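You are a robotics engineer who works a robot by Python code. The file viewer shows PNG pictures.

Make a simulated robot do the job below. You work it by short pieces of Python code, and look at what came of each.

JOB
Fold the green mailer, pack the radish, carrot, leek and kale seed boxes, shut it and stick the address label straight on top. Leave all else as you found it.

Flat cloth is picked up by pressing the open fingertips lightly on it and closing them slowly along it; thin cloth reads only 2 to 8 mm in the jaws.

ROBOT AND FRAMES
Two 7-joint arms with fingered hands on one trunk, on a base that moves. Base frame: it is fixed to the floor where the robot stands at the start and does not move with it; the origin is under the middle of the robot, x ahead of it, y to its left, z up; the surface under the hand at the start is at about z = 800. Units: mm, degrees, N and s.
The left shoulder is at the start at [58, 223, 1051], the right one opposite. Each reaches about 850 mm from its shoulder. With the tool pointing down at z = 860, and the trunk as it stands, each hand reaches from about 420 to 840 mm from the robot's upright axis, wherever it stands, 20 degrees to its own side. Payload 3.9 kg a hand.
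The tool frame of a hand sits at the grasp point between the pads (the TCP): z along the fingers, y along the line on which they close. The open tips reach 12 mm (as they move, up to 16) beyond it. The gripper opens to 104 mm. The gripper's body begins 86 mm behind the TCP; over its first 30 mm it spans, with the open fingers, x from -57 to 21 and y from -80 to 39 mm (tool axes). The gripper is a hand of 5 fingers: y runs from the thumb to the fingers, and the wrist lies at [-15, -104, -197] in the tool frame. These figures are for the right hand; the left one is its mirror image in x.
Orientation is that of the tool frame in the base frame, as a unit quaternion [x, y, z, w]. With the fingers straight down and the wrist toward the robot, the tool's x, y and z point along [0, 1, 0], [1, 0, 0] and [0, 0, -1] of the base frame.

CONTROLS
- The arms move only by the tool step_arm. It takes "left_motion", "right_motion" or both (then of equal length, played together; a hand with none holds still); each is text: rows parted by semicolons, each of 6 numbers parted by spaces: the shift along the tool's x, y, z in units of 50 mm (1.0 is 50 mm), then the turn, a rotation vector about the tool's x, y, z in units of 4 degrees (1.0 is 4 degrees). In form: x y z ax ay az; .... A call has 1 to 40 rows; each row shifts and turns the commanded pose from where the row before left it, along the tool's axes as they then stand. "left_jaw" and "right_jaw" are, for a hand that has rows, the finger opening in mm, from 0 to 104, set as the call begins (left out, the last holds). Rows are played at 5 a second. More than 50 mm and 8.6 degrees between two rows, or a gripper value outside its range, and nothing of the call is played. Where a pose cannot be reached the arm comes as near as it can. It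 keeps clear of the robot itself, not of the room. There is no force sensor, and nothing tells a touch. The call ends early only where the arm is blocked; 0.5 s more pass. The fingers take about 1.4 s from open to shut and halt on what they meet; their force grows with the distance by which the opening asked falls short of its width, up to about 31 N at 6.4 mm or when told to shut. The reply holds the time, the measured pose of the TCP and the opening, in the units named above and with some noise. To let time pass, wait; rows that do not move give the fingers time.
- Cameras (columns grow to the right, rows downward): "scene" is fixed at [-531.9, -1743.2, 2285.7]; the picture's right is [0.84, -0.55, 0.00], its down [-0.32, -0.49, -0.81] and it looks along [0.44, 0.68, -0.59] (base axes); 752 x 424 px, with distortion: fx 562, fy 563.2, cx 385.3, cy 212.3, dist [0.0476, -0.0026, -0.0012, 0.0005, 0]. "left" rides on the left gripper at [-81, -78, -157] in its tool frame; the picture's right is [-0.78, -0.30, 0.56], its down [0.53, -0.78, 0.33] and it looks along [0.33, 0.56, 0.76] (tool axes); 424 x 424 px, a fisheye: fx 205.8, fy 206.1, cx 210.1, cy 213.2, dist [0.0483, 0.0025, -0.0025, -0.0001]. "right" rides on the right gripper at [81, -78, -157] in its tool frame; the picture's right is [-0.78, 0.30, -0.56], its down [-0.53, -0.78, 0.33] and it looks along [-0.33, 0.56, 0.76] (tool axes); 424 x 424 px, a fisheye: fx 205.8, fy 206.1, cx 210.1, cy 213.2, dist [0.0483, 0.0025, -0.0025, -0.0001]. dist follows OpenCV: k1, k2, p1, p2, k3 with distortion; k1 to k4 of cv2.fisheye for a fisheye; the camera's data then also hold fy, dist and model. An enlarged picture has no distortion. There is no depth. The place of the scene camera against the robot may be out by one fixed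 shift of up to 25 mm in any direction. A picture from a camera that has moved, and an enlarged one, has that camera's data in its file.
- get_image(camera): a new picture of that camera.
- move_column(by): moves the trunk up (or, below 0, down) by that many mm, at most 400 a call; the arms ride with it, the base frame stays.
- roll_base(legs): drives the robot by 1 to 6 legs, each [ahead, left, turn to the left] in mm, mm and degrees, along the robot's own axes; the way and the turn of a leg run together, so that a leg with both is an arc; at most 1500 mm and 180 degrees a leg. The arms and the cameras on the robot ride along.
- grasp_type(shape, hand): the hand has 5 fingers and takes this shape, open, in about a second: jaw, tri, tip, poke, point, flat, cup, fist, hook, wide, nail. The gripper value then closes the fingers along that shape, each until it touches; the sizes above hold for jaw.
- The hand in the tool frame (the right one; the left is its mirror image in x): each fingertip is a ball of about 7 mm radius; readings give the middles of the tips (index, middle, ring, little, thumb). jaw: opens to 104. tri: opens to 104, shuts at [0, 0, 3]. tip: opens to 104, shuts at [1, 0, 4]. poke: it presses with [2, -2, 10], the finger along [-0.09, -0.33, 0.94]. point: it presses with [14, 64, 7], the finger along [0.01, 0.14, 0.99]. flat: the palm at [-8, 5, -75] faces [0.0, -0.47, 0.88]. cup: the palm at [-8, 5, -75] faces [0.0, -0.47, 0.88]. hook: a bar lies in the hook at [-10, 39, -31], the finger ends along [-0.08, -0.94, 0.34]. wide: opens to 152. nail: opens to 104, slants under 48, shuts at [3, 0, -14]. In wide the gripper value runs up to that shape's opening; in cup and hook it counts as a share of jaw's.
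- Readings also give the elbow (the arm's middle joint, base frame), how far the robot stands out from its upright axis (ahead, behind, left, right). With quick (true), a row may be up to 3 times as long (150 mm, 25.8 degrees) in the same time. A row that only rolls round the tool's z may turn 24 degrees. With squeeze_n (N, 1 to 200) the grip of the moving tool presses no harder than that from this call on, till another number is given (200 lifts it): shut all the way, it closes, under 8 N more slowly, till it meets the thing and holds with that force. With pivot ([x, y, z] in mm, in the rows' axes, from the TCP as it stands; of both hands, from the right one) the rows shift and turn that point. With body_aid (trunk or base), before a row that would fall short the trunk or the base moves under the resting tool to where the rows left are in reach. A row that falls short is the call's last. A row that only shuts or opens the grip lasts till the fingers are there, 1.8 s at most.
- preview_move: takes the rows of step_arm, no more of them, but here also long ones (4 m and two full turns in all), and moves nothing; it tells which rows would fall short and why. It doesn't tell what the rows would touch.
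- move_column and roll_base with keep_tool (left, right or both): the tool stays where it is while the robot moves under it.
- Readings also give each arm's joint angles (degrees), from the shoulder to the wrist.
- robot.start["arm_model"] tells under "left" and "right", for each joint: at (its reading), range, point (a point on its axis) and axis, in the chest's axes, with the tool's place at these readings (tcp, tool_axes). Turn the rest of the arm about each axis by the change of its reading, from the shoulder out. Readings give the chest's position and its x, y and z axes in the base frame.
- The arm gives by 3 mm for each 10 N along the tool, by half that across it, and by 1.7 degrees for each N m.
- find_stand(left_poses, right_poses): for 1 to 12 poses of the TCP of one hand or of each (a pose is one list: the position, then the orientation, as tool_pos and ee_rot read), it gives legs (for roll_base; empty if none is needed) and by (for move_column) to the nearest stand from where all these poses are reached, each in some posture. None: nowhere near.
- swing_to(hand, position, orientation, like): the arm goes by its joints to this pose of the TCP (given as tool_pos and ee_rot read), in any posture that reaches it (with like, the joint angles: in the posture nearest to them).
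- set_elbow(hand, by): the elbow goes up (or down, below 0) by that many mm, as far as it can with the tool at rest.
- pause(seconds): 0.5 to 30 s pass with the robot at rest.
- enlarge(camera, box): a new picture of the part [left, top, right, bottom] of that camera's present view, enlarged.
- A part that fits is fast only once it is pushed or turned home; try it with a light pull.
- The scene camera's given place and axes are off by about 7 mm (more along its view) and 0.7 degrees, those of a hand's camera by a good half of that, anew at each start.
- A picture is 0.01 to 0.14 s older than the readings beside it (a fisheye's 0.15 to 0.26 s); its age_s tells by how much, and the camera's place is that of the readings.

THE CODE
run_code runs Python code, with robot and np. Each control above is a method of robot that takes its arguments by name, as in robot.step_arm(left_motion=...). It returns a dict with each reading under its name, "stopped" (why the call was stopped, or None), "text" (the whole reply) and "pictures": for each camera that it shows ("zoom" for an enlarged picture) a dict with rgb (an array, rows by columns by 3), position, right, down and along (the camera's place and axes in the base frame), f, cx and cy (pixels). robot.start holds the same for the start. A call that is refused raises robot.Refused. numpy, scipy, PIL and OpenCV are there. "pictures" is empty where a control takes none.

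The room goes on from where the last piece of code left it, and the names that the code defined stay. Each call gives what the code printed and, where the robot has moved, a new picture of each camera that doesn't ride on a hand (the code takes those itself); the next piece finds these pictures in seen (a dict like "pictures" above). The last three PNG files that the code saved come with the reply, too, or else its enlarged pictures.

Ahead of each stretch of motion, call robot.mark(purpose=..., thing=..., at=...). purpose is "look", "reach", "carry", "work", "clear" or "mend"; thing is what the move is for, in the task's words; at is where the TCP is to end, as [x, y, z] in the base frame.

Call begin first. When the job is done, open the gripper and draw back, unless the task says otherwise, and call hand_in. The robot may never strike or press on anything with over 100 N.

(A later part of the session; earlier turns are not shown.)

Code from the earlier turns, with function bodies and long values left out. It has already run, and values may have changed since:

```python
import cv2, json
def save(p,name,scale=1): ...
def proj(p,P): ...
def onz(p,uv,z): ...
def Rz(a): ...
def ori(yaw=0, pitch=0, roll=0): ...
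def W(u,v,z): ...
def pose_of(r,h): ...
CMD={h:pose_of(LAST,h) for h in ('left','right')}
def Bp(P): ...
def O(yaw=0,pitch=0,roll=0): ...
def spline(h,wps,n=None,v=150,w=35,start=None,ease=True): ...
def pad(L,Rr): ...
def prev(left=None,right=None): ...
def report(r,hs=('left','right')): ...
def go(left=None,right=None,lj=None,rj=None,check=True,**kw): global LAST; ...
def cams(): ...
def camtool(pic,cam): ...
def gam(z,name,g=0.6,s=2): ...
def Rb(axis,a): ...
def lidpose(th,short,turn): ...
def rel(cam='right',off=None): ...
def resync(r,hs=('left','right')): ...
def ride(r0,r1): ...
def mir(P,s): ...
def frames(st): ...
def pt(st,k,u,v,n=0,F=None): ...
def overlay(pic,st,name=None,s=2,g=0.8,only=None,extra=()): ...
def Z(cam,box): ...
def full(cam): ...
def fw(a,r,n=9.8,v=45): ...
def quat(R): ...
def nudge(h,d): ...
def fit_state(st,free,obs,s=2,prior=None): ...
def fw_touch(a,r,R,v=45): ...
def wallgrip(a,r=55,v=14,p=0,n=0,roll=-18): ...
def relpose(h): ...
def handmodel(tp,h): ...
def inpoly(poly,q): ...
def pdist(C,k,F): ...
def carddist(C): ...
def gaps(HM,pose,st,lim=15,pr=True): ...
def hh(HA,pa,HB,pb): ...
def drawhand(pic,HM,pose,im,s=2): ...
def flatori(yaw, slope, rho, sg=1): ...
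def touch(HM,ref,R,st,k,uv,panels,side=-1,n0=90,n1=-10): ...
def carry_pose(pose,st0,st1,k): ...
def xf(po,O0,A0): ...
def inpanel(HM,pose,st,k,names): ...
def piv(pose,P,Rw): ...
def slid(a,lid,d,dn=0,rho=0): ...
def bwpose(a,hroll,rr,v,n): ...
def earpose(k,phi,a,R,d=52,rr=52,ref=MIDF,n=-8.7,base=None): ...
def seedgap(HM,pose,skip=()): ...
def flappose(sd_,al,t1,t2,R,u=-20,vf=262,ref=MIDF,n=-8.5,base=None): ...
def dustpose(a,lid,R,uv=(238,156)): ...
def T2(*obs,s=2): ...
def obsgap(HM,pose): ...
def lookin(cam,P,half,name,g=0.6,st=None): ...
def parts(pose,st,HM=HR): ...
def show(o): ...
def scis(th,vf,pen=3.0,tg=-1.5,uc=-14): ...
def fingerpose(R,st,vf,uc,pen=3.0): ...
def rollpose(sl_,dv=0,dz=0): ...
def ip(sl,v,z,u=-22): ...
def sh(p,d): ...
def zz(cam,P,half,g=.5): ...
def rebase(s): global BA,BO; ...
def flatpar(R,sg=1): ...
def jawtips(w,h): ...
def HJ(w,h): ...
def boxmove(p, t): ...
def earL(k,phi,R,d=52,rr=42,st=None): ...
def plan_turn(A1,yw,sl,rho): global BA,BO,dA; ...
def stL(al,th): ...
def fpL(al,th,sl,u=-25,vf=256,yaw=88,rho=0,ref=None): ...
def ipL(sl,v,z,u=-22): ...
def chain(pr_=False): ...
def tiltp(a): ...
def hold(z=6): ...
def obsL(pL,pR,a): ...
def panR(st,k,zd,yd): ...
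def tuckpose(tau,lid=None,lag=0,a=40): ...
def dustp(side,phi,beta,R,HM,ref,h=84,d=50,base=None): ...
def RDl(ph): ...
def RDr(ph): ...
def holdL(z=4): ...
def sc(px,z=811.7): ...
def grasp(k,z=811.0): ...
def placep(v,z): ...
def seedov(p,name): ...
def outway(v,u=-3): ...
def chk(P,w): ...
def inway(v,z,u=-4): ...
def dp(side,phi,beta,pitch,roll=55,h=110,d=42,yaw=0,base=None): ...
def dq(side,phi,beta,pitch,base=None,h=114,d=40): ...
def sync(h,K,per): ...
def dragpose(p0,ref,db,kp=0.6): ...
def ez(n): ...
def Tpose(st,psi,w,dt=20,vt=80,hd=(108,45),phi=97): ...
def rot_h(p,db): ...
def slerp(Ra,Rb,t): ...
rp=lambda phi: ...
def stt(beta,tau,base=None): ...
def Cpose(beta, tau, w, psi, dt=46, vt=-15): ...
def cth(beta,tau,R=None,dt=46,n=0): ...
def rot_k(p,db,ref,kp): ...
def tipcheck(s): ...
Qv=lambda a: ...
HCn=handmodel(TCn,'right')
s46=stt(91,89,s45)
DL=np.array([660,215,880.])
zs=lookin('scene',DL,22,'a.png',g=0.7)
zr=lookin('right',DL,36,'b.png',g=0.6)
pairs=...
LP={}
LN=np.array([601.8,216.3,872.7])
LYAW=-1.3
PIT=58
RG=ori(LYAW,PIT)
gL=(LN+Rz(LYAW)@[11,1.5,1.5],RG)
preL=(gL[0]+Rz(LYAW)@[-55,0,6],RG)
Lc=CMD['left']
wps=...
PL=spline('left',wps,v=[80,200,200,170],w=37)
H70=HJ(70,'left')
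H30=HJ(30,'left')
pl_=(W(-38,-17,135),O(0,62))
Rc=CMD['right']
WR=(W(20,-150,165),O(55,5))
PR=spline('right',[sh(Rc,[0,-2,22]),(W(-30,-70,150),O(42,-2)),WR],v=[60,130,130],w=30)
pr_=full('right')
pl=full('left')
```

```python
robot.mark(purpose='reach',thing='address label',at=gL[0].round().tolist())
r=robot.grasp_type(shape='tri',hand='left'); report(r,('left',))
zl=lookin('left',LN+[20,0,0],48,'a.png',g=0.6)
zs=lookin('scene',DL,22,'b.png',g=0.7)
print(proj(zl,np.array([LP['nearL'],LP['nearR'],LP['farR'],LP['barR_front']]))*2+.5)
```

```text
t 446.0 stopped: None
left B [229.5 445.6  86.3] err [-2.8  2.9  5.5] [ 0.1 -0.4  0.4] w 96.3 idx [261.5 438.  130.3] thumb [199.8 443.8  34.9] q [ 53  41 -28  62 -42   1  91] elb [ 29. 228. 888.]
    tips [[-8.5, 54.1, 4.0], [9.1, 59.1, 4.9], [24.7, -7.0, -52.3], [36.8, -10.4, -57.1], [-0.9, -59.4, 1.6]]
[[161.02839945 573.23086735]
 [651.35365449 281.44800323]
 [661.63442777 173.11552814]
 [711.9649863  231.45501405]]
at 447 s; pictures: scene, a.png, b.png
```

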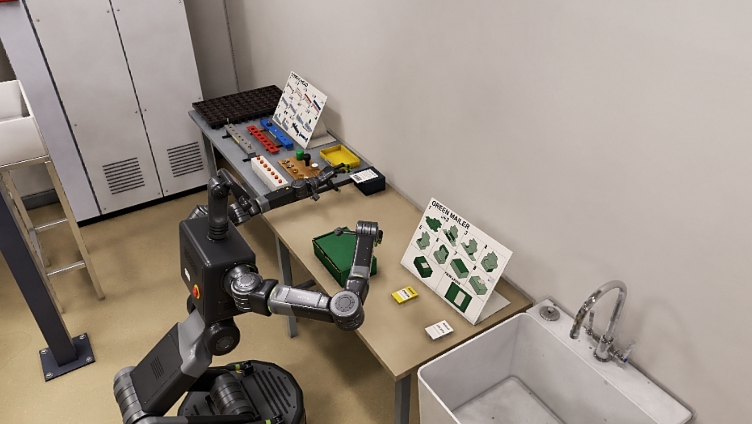

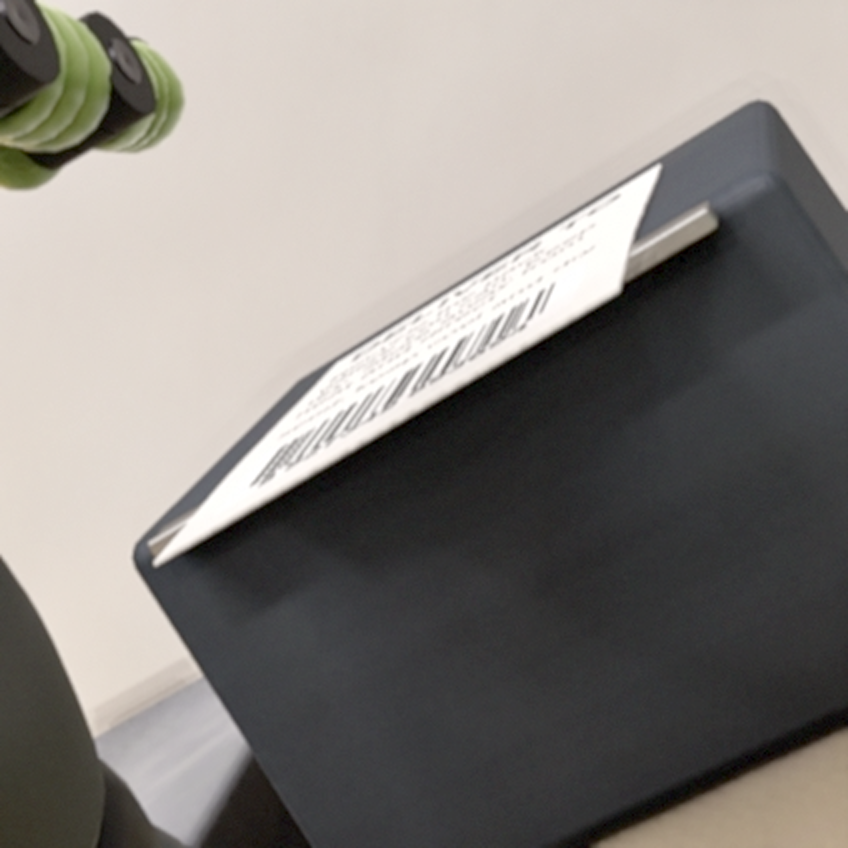

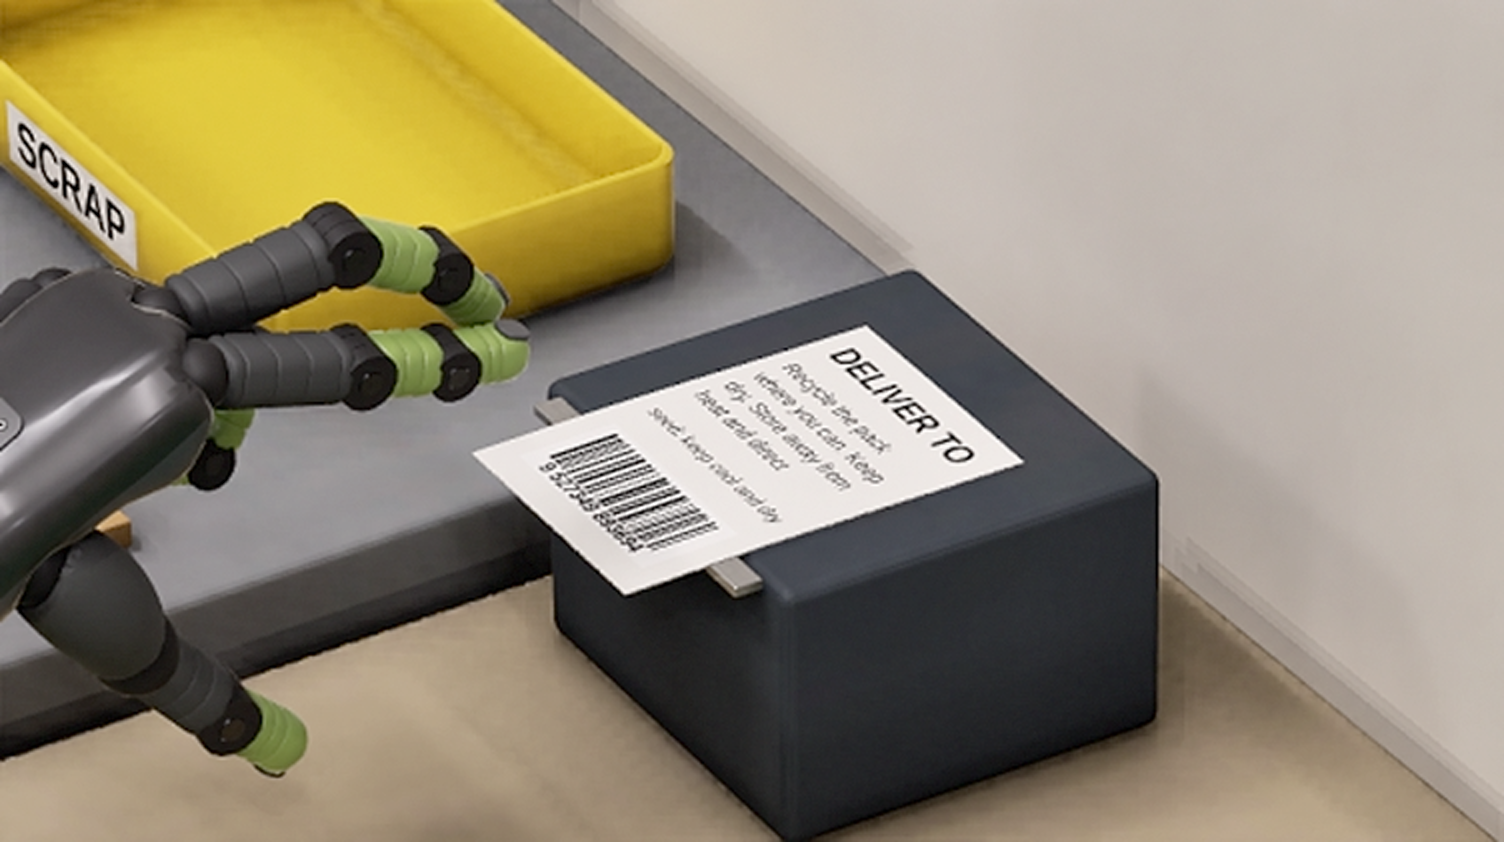

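```python
pairs={'nearL':((472,454),(153,566)),'nearR':((624,595),(621,292)),'farR':((1023,461),(662,164)),'barR_front':((735,592),(716,218))}
for k,(u1,u2) in pairs.items():
    LP[k],e=T2((zs,u1),(zl,u2)); print(k,LP[k].round(1),e)
print(np.linalg.norm(LP['nearL']-LP['nearR']),np.linalg.norm(LP['farR']-LP['nearR']),np.degrees(np.arctan2(*(LP['farR']-LP['nearR'])[[1,0]])))
# check the scene camera against the left fingertips
pa=pose_of(r,'left'); T=np.array(r['left_fingertips'])@pa[1].T+pa[0]
print((proj(zs,T[[0,4]])*2+.5).round(), (proj(zl,T[[0]])*2+.5).round())
```

```text
nearL [602.3 254.9 874. ] [0. 0.]
nearR [600.  177.9 874. ] [0.4 0.4]
farR [714.1 175.1 875.7] [0.6 0.6]
barR_front [624.  165.1 873.1] [0.7 0.7]
77.11768340455805 114.21336336435384 -1.3894099311538637
[[500. 354.]
 [276. 741.]] [[133.  87.]]
at 447 s; pictures: none, as the robot has not moved
```

```python
LN=np.array([601.1,216.4,873.7]); LYAW=-1.4
tgt=LN+Rz(LYAW)@[11.5,0,1.6]; e=pose_of(r,'left')[0]-CMD['left'][0]; print(e)
gL=(tgt-np.array([-2.8,3.3,4.5]),ori(LYAW-0.4,PIT-0.4))
robot.mark(purpose='reach',thing='address label',at=tgt.round().tolist())
r=go(spline('left',[gL],v=50),None,lj=26)
pa=pose_of(r,'left'); print(pa[0]-tgt); T=np.array(r['left_fingertips'])@pa[1].T+pa[0]; print(T[[0,1,4]].round(1))
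zl=lookin('left',LN+[10,0,0],60,'a.png',g=0.6)
zs=lookin('scene',DL,22,'b.png',g=0.7)
```

```text
[-2.64535619  3.00214341  5.5       ]
8 rows: every row is in reach
t 449.6 stopped: None
left B [287.9 443.2  76.2] err [-2.2  3.7  4.8] [ 0.3 -0.2  0.7] w 24.8 idx [302.1 434.4  90.6] thumb [280.1 443.4  57.6] q [ 65  26 -14  37 -53  14  79] elb [ 99. 160. 902.]
    tips [[-9.1, 19.7, 4.1], [9.3, 19.9, 4.2], [25.1, -6.8, -55.5], [36.7, -7.8, -60.7], [0.3, -19.9, 3.3]]
right B [  20.2 -150.1  165. ] err [ 0.2 -0.1  0. ] [ 0.3 -0.1 -0.4] w 58.0 idx [  36.1 -117.2  164.6] thumb [  -0.5 -179.9  158.2] q [105  54 -80 103  98 -62  -2] elb [  48. -683. 1077.]
    tips [[6.1, 35.8, 3.7], [-11.6, 37.3, 4.2], [-27.6, 36.2, -1.0], [-41.7, 38.1, -11.7], [-0.4, -36.8, 3.4]]
[0.80343287 0.48097005 0.3       ]
[[627.2 207.1 890. ]
 [627.7 225.5 890.2]
 [605.6 217.2 857. ]]
at 450 s; pictures: scene, a.png, b.png
```

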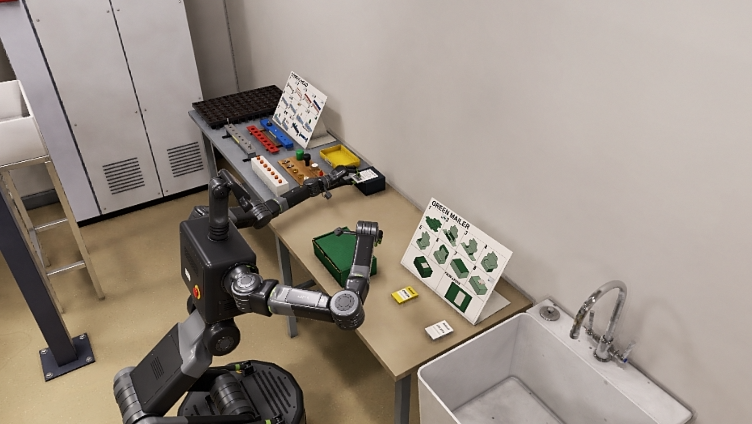

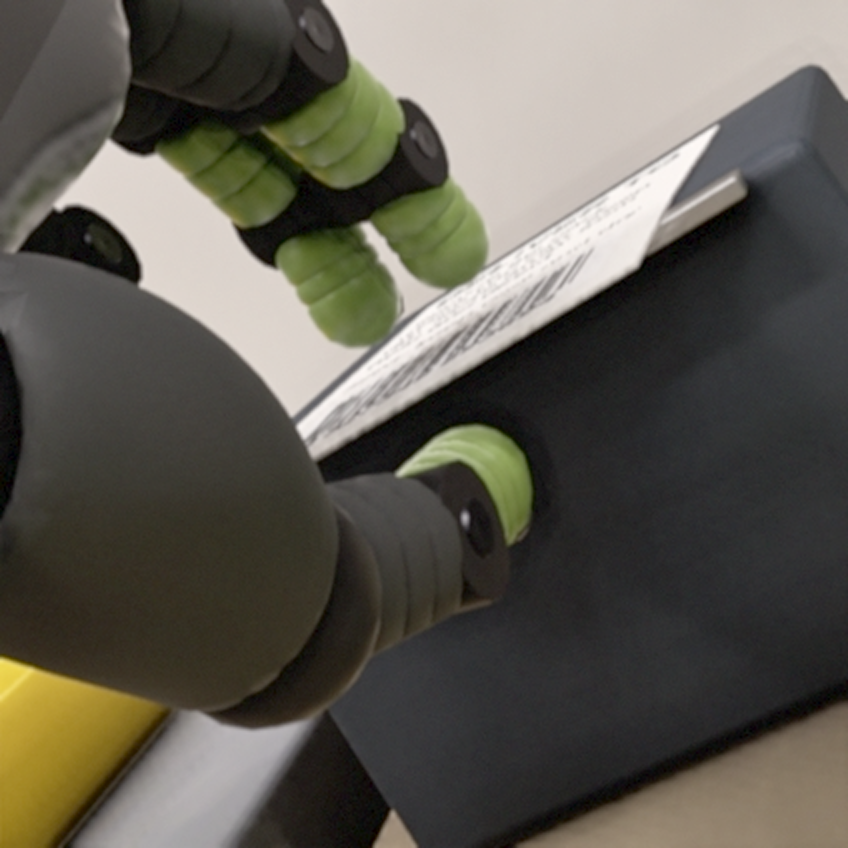

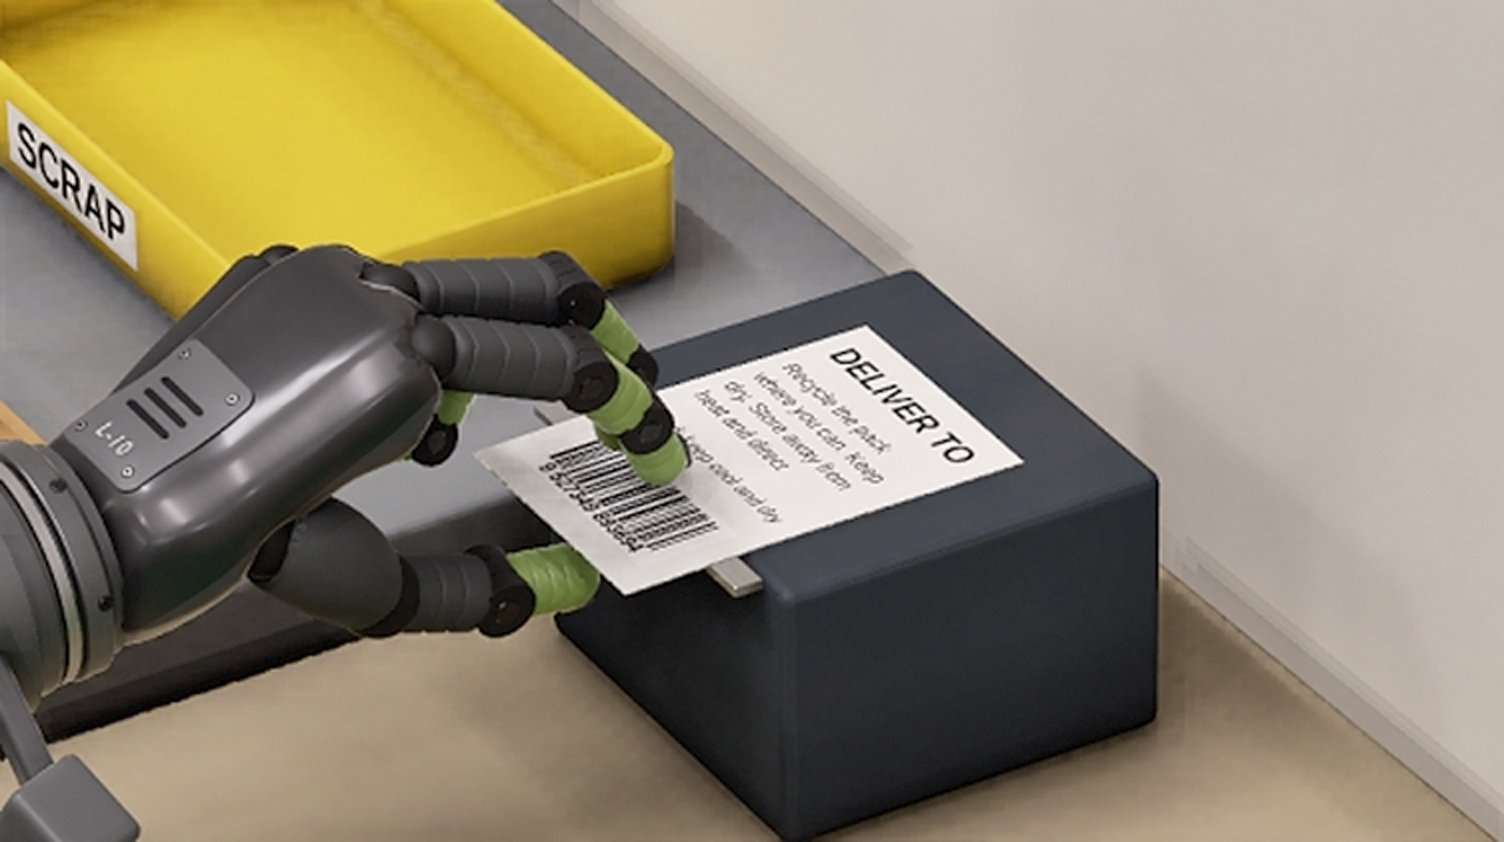

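```python
r=go([CMD['left']],None,lj=0,squeeze_n=7)
pa=pose_of(r,'left'); T=np.array(r['left_fingertips'])@pa[1].T+pa[0]; print(T[[0,1,4]].round(1))
zl=lookin('left',LN+[10,0,0],60,'a.png',g=0.6)
zs=lookin('scene',DL,22,'b.png',g=0.7)
```

```text
1 rows: every row is in reach
t 451.0 stopped: None
left B [286.2 442.7  78.8] err [-3.9  3.2  7.4] [ 0.2 -0.5  0.8] w 1.0 idx [294.4 432.8  82.2] thumb [283.7 441.3  71.1] q [ 65  26 -13  37 -53  14  79] elb [ 97. 161. 902.]
    tips [[-10.2, 7.1, 4.8], [9.6, 8.8, 3.1], [25.5, -7.6, -57.2], [35.5, -8.2, -63.0], [-1.4, -7.9, 1.9]]
right B [  20.3 -150.4  164.9] err [ 0.3 -0.4 -0.1] [ 0.3 -0.1 -0.4] w 58.0 idx [  36.2 -117.5  164.5] thumb [  -0.4 -180.2  158.1] q [105  54 -80 103  98 -62  -2] elb [  48. -683. 1077.]
    tips [[6.1, 35.8, 3.7], [-11.6, 37.3, 4.2], [-27.6, 36.2, -1.0], [-41.7, 38.1, -11.7], [-0.4, -36.8, 3.4]]
[[619.4 205.9 881.6]
 [619.1 225.6 884.1]
 [609.1 214.9 870.5]]
at 451 s; pictures: scene, a.png, b.png
```

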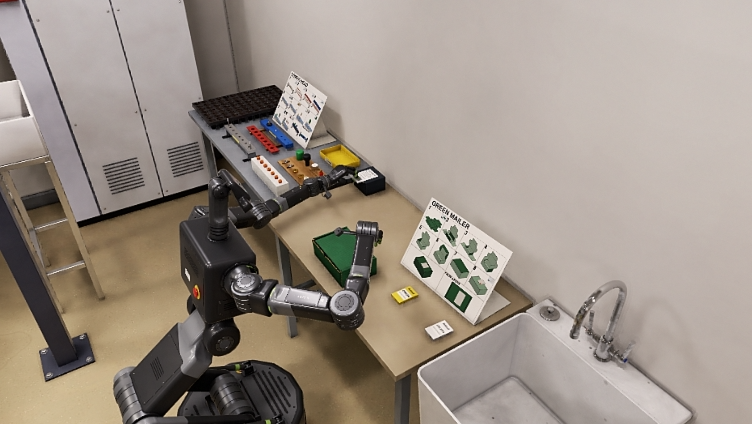

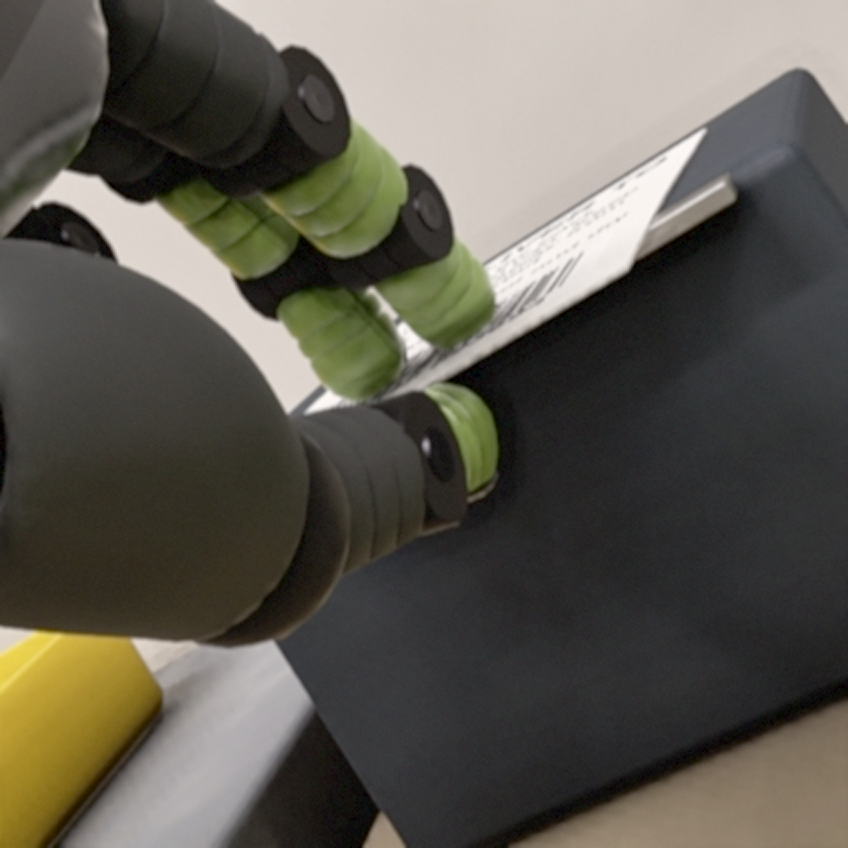

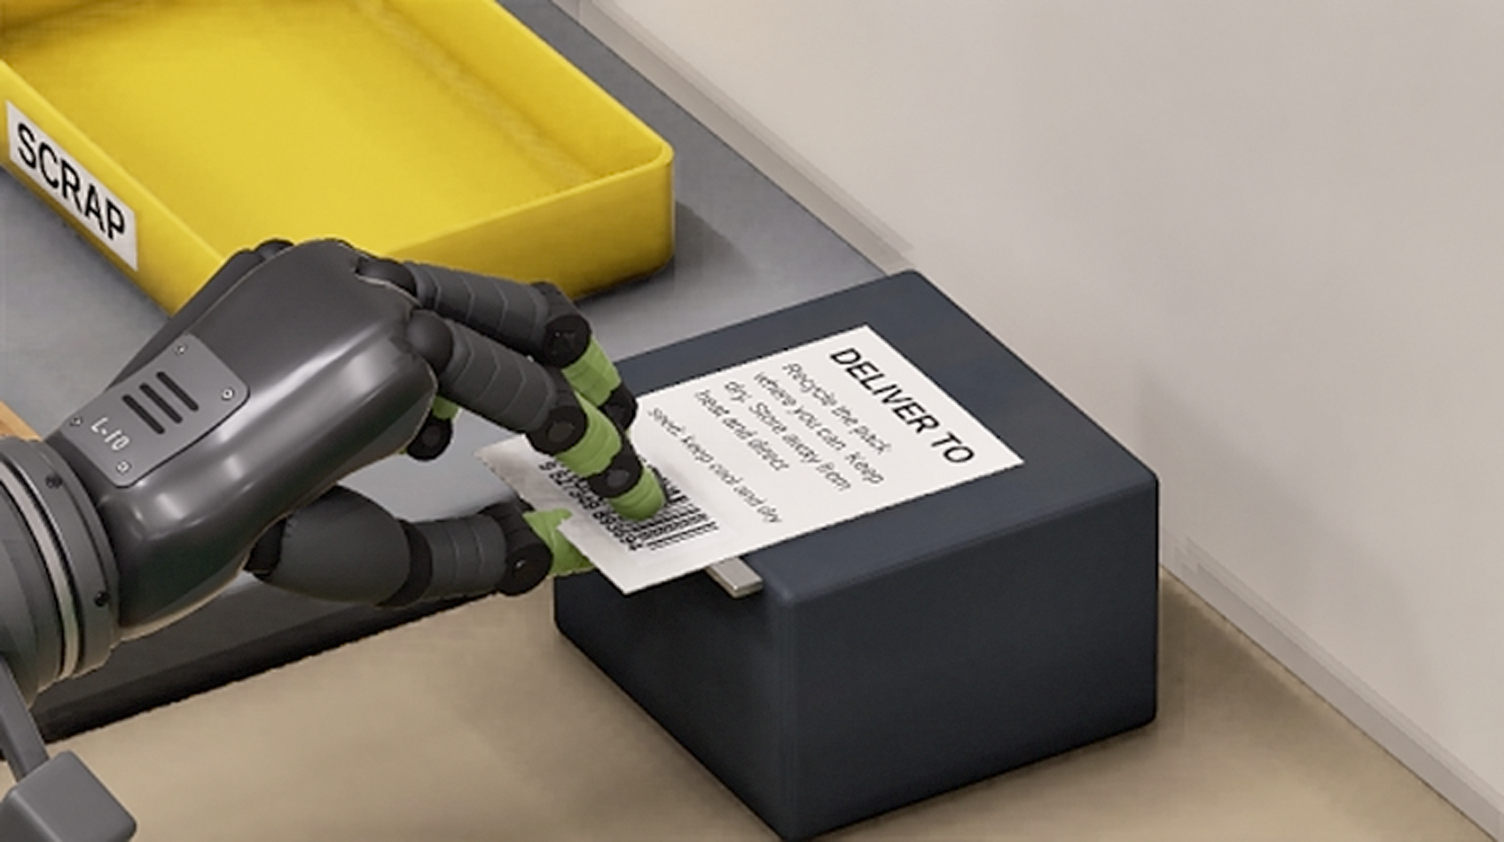

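```python
Lc=CMD['left']; p1=(Lc[0]+Rz(LYAW)@[-30,0,9],Lc[1])
robot.mark(purpose='carry',thing='address label',at=p1[0].round().tolist())
r=go(spline('left',[p1],v=35),None)
pa=pose_of(r,'left'); T=np.array(r['left_fingertips'])@pa[1].T+pa[0]; print(T[[0,1,4]].round(1))
zl=lookin('left',LN+[0,0,0],70,'a.png',g=0.6)
zs=lookin('scene',DL,22,'b.png',g=0.7)
```

```text
6 rows: every row is in reach
t 452.6 stopped: None
left B [257.2 443.   83.4] err [-2.9  4.2  3. ] [ 0.3 -0.1  0.9] w 0.8 idx [263.1 435.   84.6] thumb [255.5 442.7  76.5] q [ 59  36 -26  53 -51   5  94] elb [ 56. 202. 891.]
    tips [[-8.2, 4.1, 4.1], [9.2, 5.9, 3.5], [25.3, -3.9, -65.4], [36.6, -4.7, -70.0], [-0.3, -6.7, 2.3]]
right B [  20.2 -149.9  165.1] err [0.2 0.1 0.1] [ 0.3 -0.1 -0.4] w 58.0 idx [  36.1 -117.   164.7] thumb [  -0.5 -179.7  158.3] q [105  54 -80 103  98 -62  -2] elb [  48. -683. 1077.]
    tips [[6.1, 35.8, 3.7], [-11.6, 37.3, 4.2], [-27.6, 36.2, -1.0], [-41.7, 38.1, -11.7], [-0.4, -36.8, 3.4]]
[[588.2 209.6 884. ]
 [589.  227.  886. ]
 [581.1 217.7 875.9]]
at 453 s; pictures: scene, a.png, b.png
```

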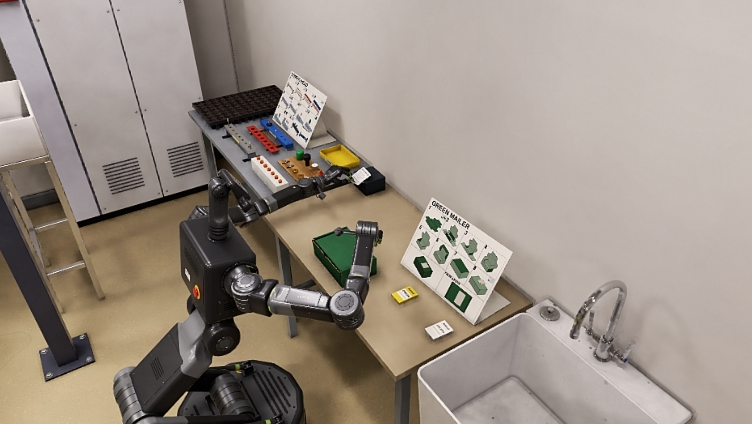

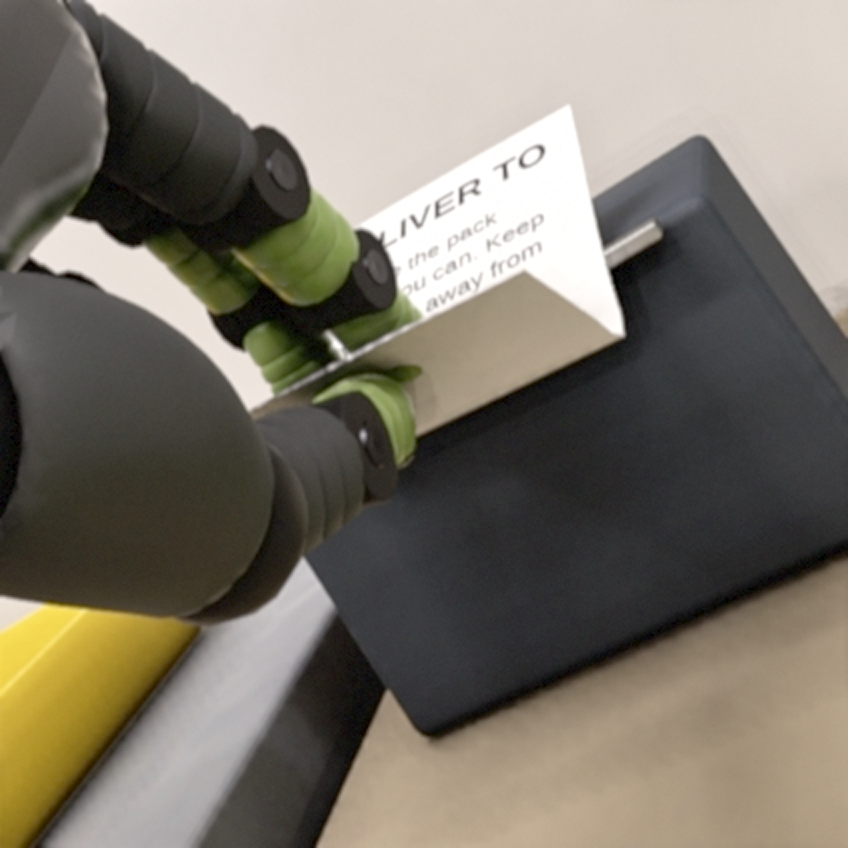

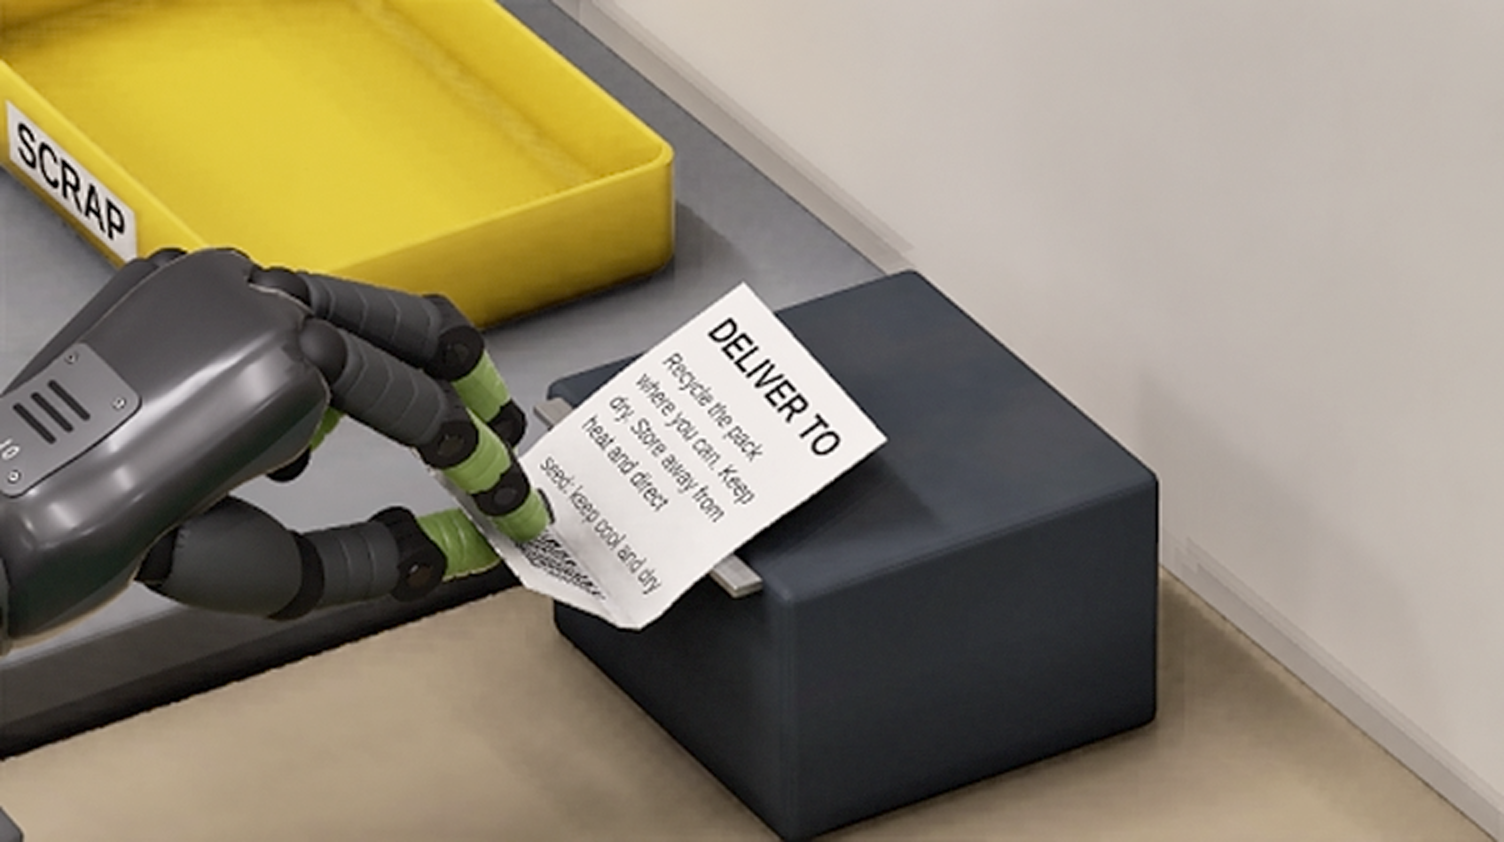

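```python
Lc=CMD['left']
p2=(np.array([470,110,975.]),ori(-3,68))
PL=spline('left',[(Lc[0]+[-22,-2,40],ori(-2,60)),(Lc[0]+[-70,-30,85],ori(-2,64)),p2],v=[60,110,130],w=30)
robot.mark(purpose='carry',thing='address label',at=p2[0].round().tolist())
r=go(PL,None)
pa=pose_of(r,'left')
zl=lookin('left',pa[0]+[40,0,-25],80,'a.png',g=0.7)
zs=lookin('scene',pa[0]+[30,0,-25],22,'b.png',g=0.8)
zr=lookin('right',pa[0]+[30,0,-25],50,'c.png',g=0.8)
```

```text
13 rows: every row is in reach
t 455.8 stopped: None
left B [148.2 330.8 178.8] err [-1.7  1.1  3.2] [ 0.3 -0.2  0.6] w 0.2 idx [153.5 321.8 181.7] thumb [147.5 331.  172.7] q [ 53  56 -44 101 -40 -31 100] elb [-18. 282. 925.]
    tips [[-9.1, 4.7, 3.7], [9.2, 5.9, 3.5], [25.3, -3.9, -65.4], [36.6, -4.7, -70.0], [0.1, -5.9, 1.6]]
right B [  20.3 -150.4  165.4] err [ 0.3 -0.4  0.4] [ 0.3 -0.1 -0.4] w 58.0 idx [  36.2 -117.5  165. ] thumb [  -0.4 -180.2  158.6] q [105  54 -80 103  98 -62  -2] elb [  48. -683. 1077.]
    tips [[6.1, 35.8, 3.7], [-11.6, 37.3, 4.2], [-27.6, 36.2, -1.0], [-41.7, 38.1, -11.7], [-0.4, -36.8, 3.4]]
at 456 s; pictures: scene, a.png, b.png, c.png
```

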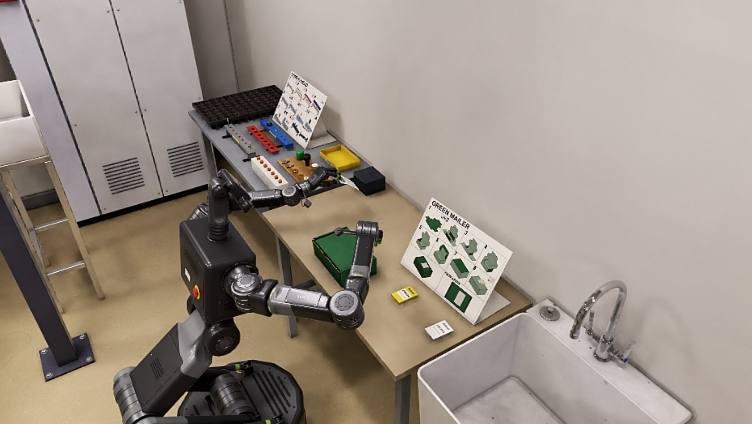

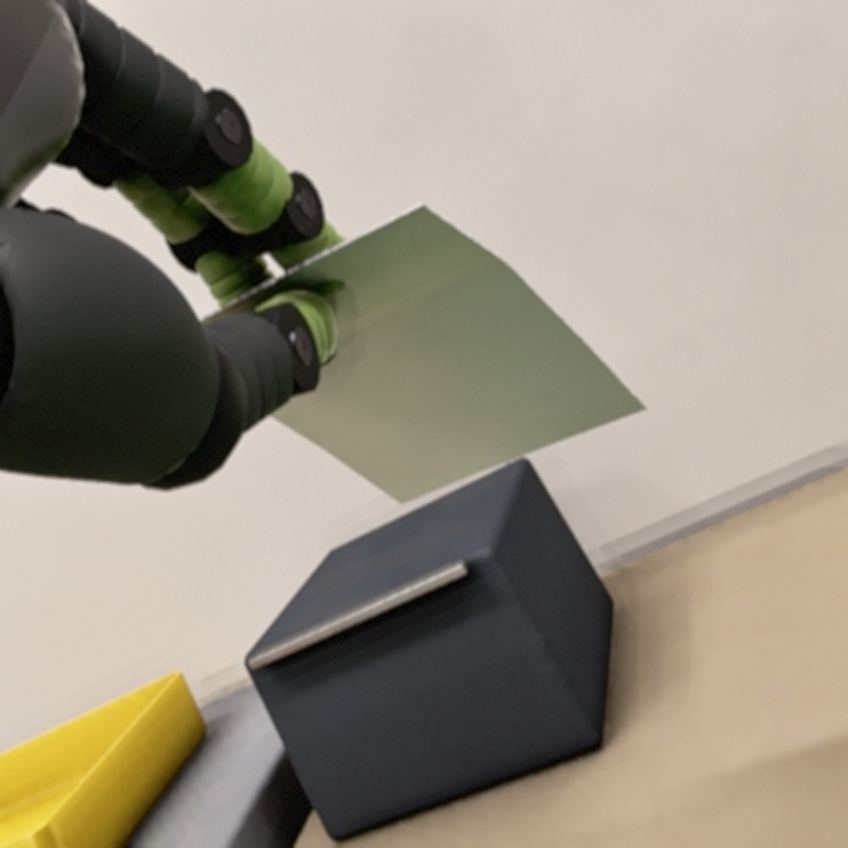

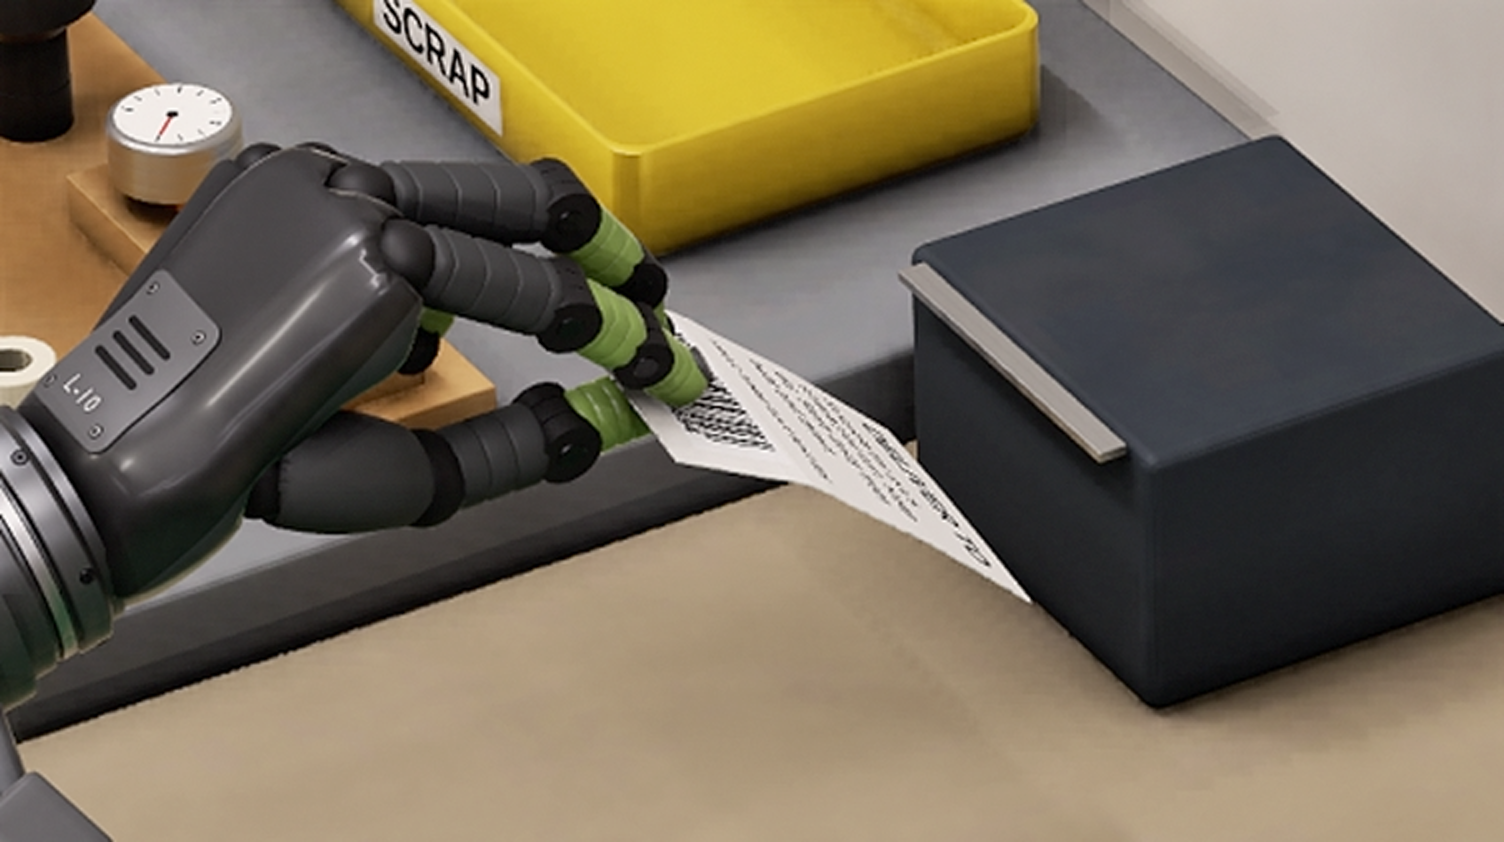

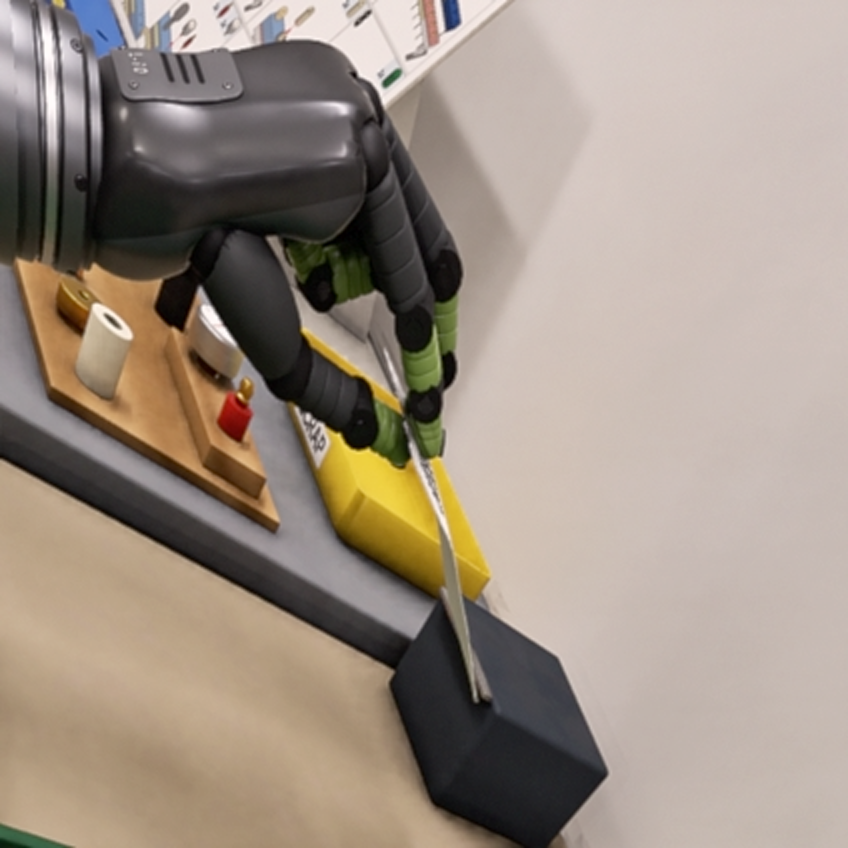

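```python
pairs={'nearR':((675,461),(425,205)),'foldR':((800,483),(506,261)),'farR':((1032,603),(646,407)),'farL':((888,430),(402,502))}
LH={}
for k,(u1,u2) in pairs.items():
    X,e=T2((zs,u1),(zl,u2)); LH[k]=pa[1].T@(X-pa[0]); print(k,X.round(1),e,LH[k].round(1))
d=lambda a,b: pa[1]@(LH[a]-LH[b])
for a_,b_ in (('foldR','nearR'),('farR','foldR'),('farL','farR')):
    v=d(a_,b_); print(a_,np.linalg.norm(v).round(1),'yaw',np.degrees(np.arctan2(v[1],v[0])).round(1),'slope',np.degrees(np.arcsin(v[2]/np.linalg.norm(v))).round(1))
pS=lookin('scene',W(0,0,50),40,'a.png',g=0.7,st=s46); pr2=lookin('right',W(0,0,80),110,'b.png',g=0.7,st=s46)
pc_=lookin('right',np.array([505,-620,850.]),45,'c.png',g=0.9)
```

```text
nearR [456.5  73.1 978.7] [0.7 0.7] [-38.5  -3.2  -9.8]
foldR [487.7  71.3 962.4] [1.2 1.2] [-39.1  -6.6  25.2]
farR [547.1  69.8 910.8] [0.2 0.2] [-38.5 -32.5  99.5]
farL [553.4 145.5 915.8] [0.5 0.5] [ 37.4 -27.2 100.8]
foldR 35.2 yaw -3.3 slope -27.4
farR 78.7 yaw -1.5 slope -41.0
farL 76.1 yaw 85.2 slope 3.7
at 456 s; pictures: a.png, b.png, c.png
```

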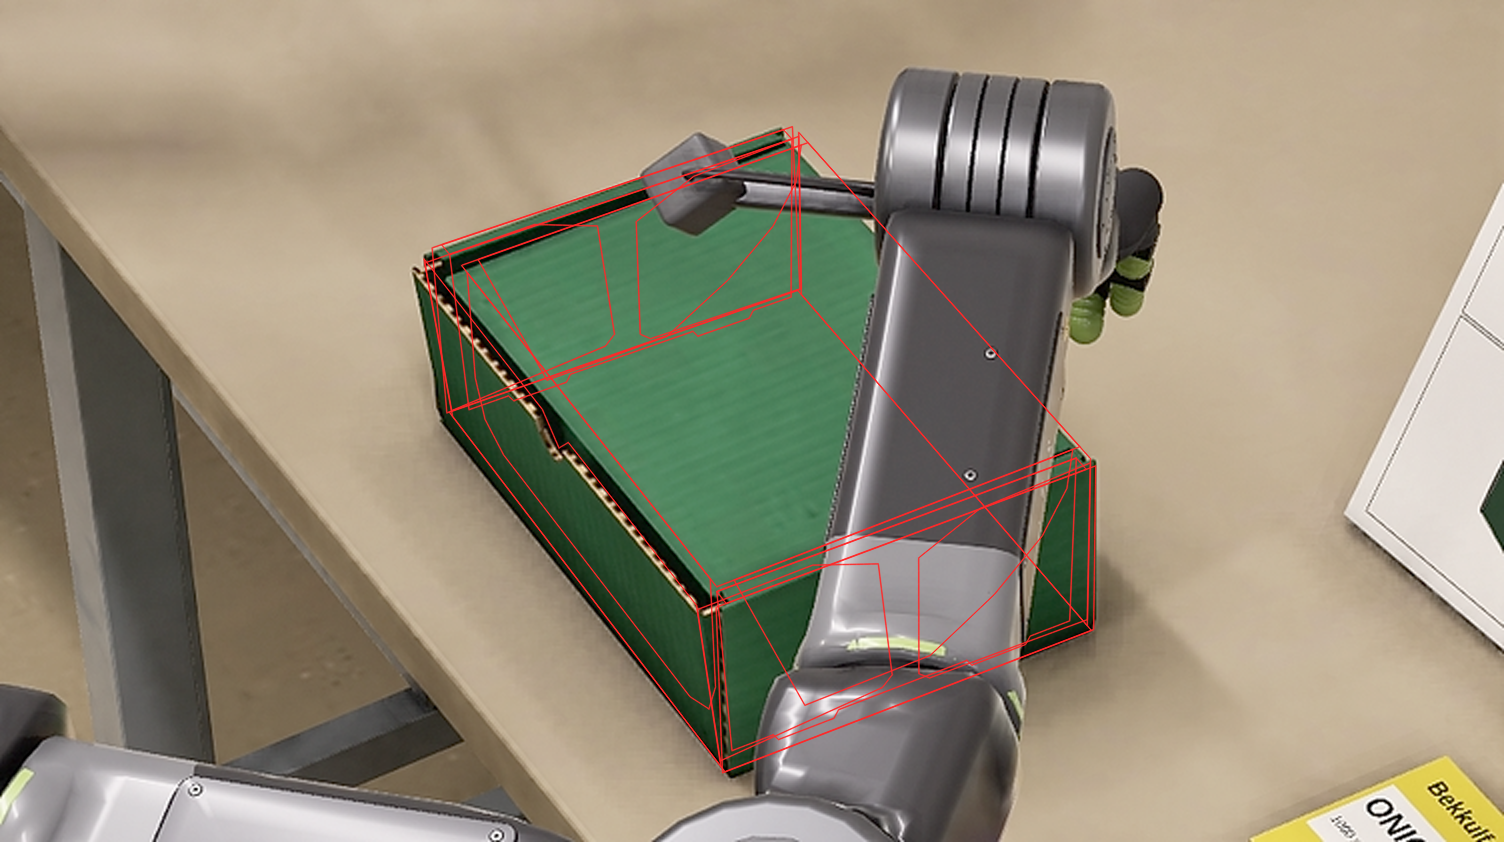

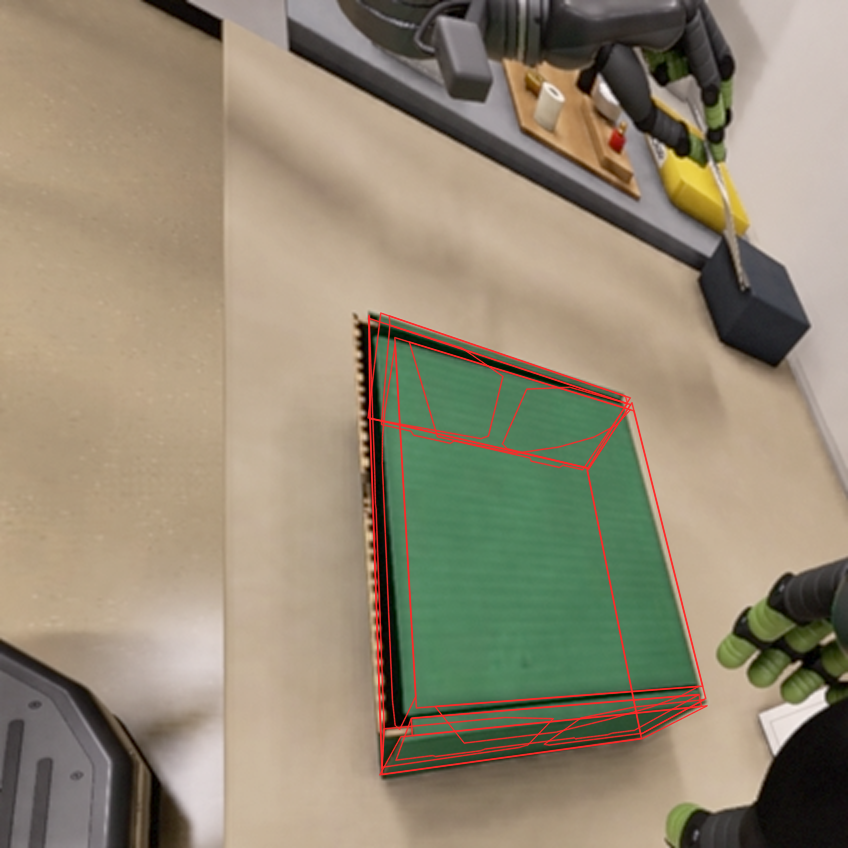

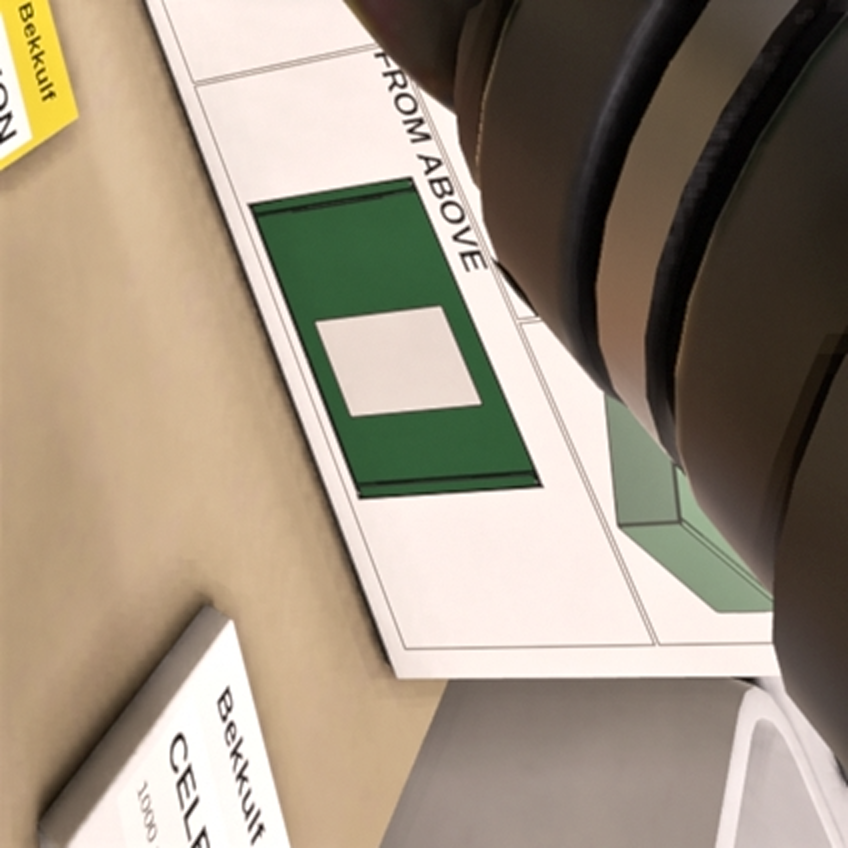

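```python
Hh=cv2.getPerspectiveTransform(np.float32([(413,177),(543,487),(360,499),(249,203)]),np.float32([(78.5,120.2),(78.5,-120.2),(-78.5,-120.2),(-78.5,120.2)]))
Lq=cv2.perspectiveTransform(np.float32([[(443,306),(482,405),(352,417),(315,322)]]),Hh)[0]; print(Lq.round(1),Lq.mean(0))
obs=[(pr2,'front',(-158,115.6),(356,316),0),(pr2,'front',(-158,-115.6),(384,733),0),(pr2,'outL',(-78,199.7),(370,314),-1),(pr2,'outL',(78,199.7),(625,395),-1),(pr2,'outR',(78,-199.7),(706,704),-1),(pr2,'lid',(308,107.7),(381,336),-1.5),(pr2,'lid',(308,-107.7),(406,709),-1.5),(pr2,'base',(-77,-118.7),(382,776),-1),
(pS,'front',(-158,115.6),(414,269),0),(pS,'front',(-158,-115.6),(708,610),0),(pS,'base',(-77,-118.7),(729,776),-1),(pS,'base',(77,-118.7),(1092,629),-1),(pS,'outL',(78,199.7),(779,128),-1),(pS,'outR',(78,-199.7),(1094,461),-1),(pS,'lid',(308,107.7),(446,279),-1.5),(pS,'base',(-77,118.7),(440,421),-1)]
s47=fit_state(s46,['du','dv','yaw','lid','front','back'],obs)
overlay(pS,s47,'a.png'); overlay(pr2,s47,'b.png')
print([Bp(pt(s47,'lid',u_,0,-1.5)).round(1) for u_ in (158,233,308)])
```

```text
[[ 58.4  17.8]
 [ 56.8 -58.4]
 [-58.2 -58.6]
 [-58.9  17.3]] [ -0.46372128 -20.447872  ]
{'du': -1.9, 'dv': -0.6, 'yaw': 1.2, 'lid': 90.8, 'front': 85.1, 'back': 91.1} res [ 1.3 -1.1  0.1  0.   0.4 -2.2 -0.9 -1.3  0.8  0.7 -1.6  0.3  1.5  2.3
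  0.8  1.6  0.3 -1.1 -3.  -0.4  0.   0.2 -0.4  0.3  0.2 -0.4  1.   1.4
  0.2 -1.4  0.4 -0.2]
[array([73.5,  1. , 84.4]), array([-1.5, -0.6, 81.9]), array([-76.4,  -2.3,  79.5])]
at 456 s; pictures: a.png, b.png
```

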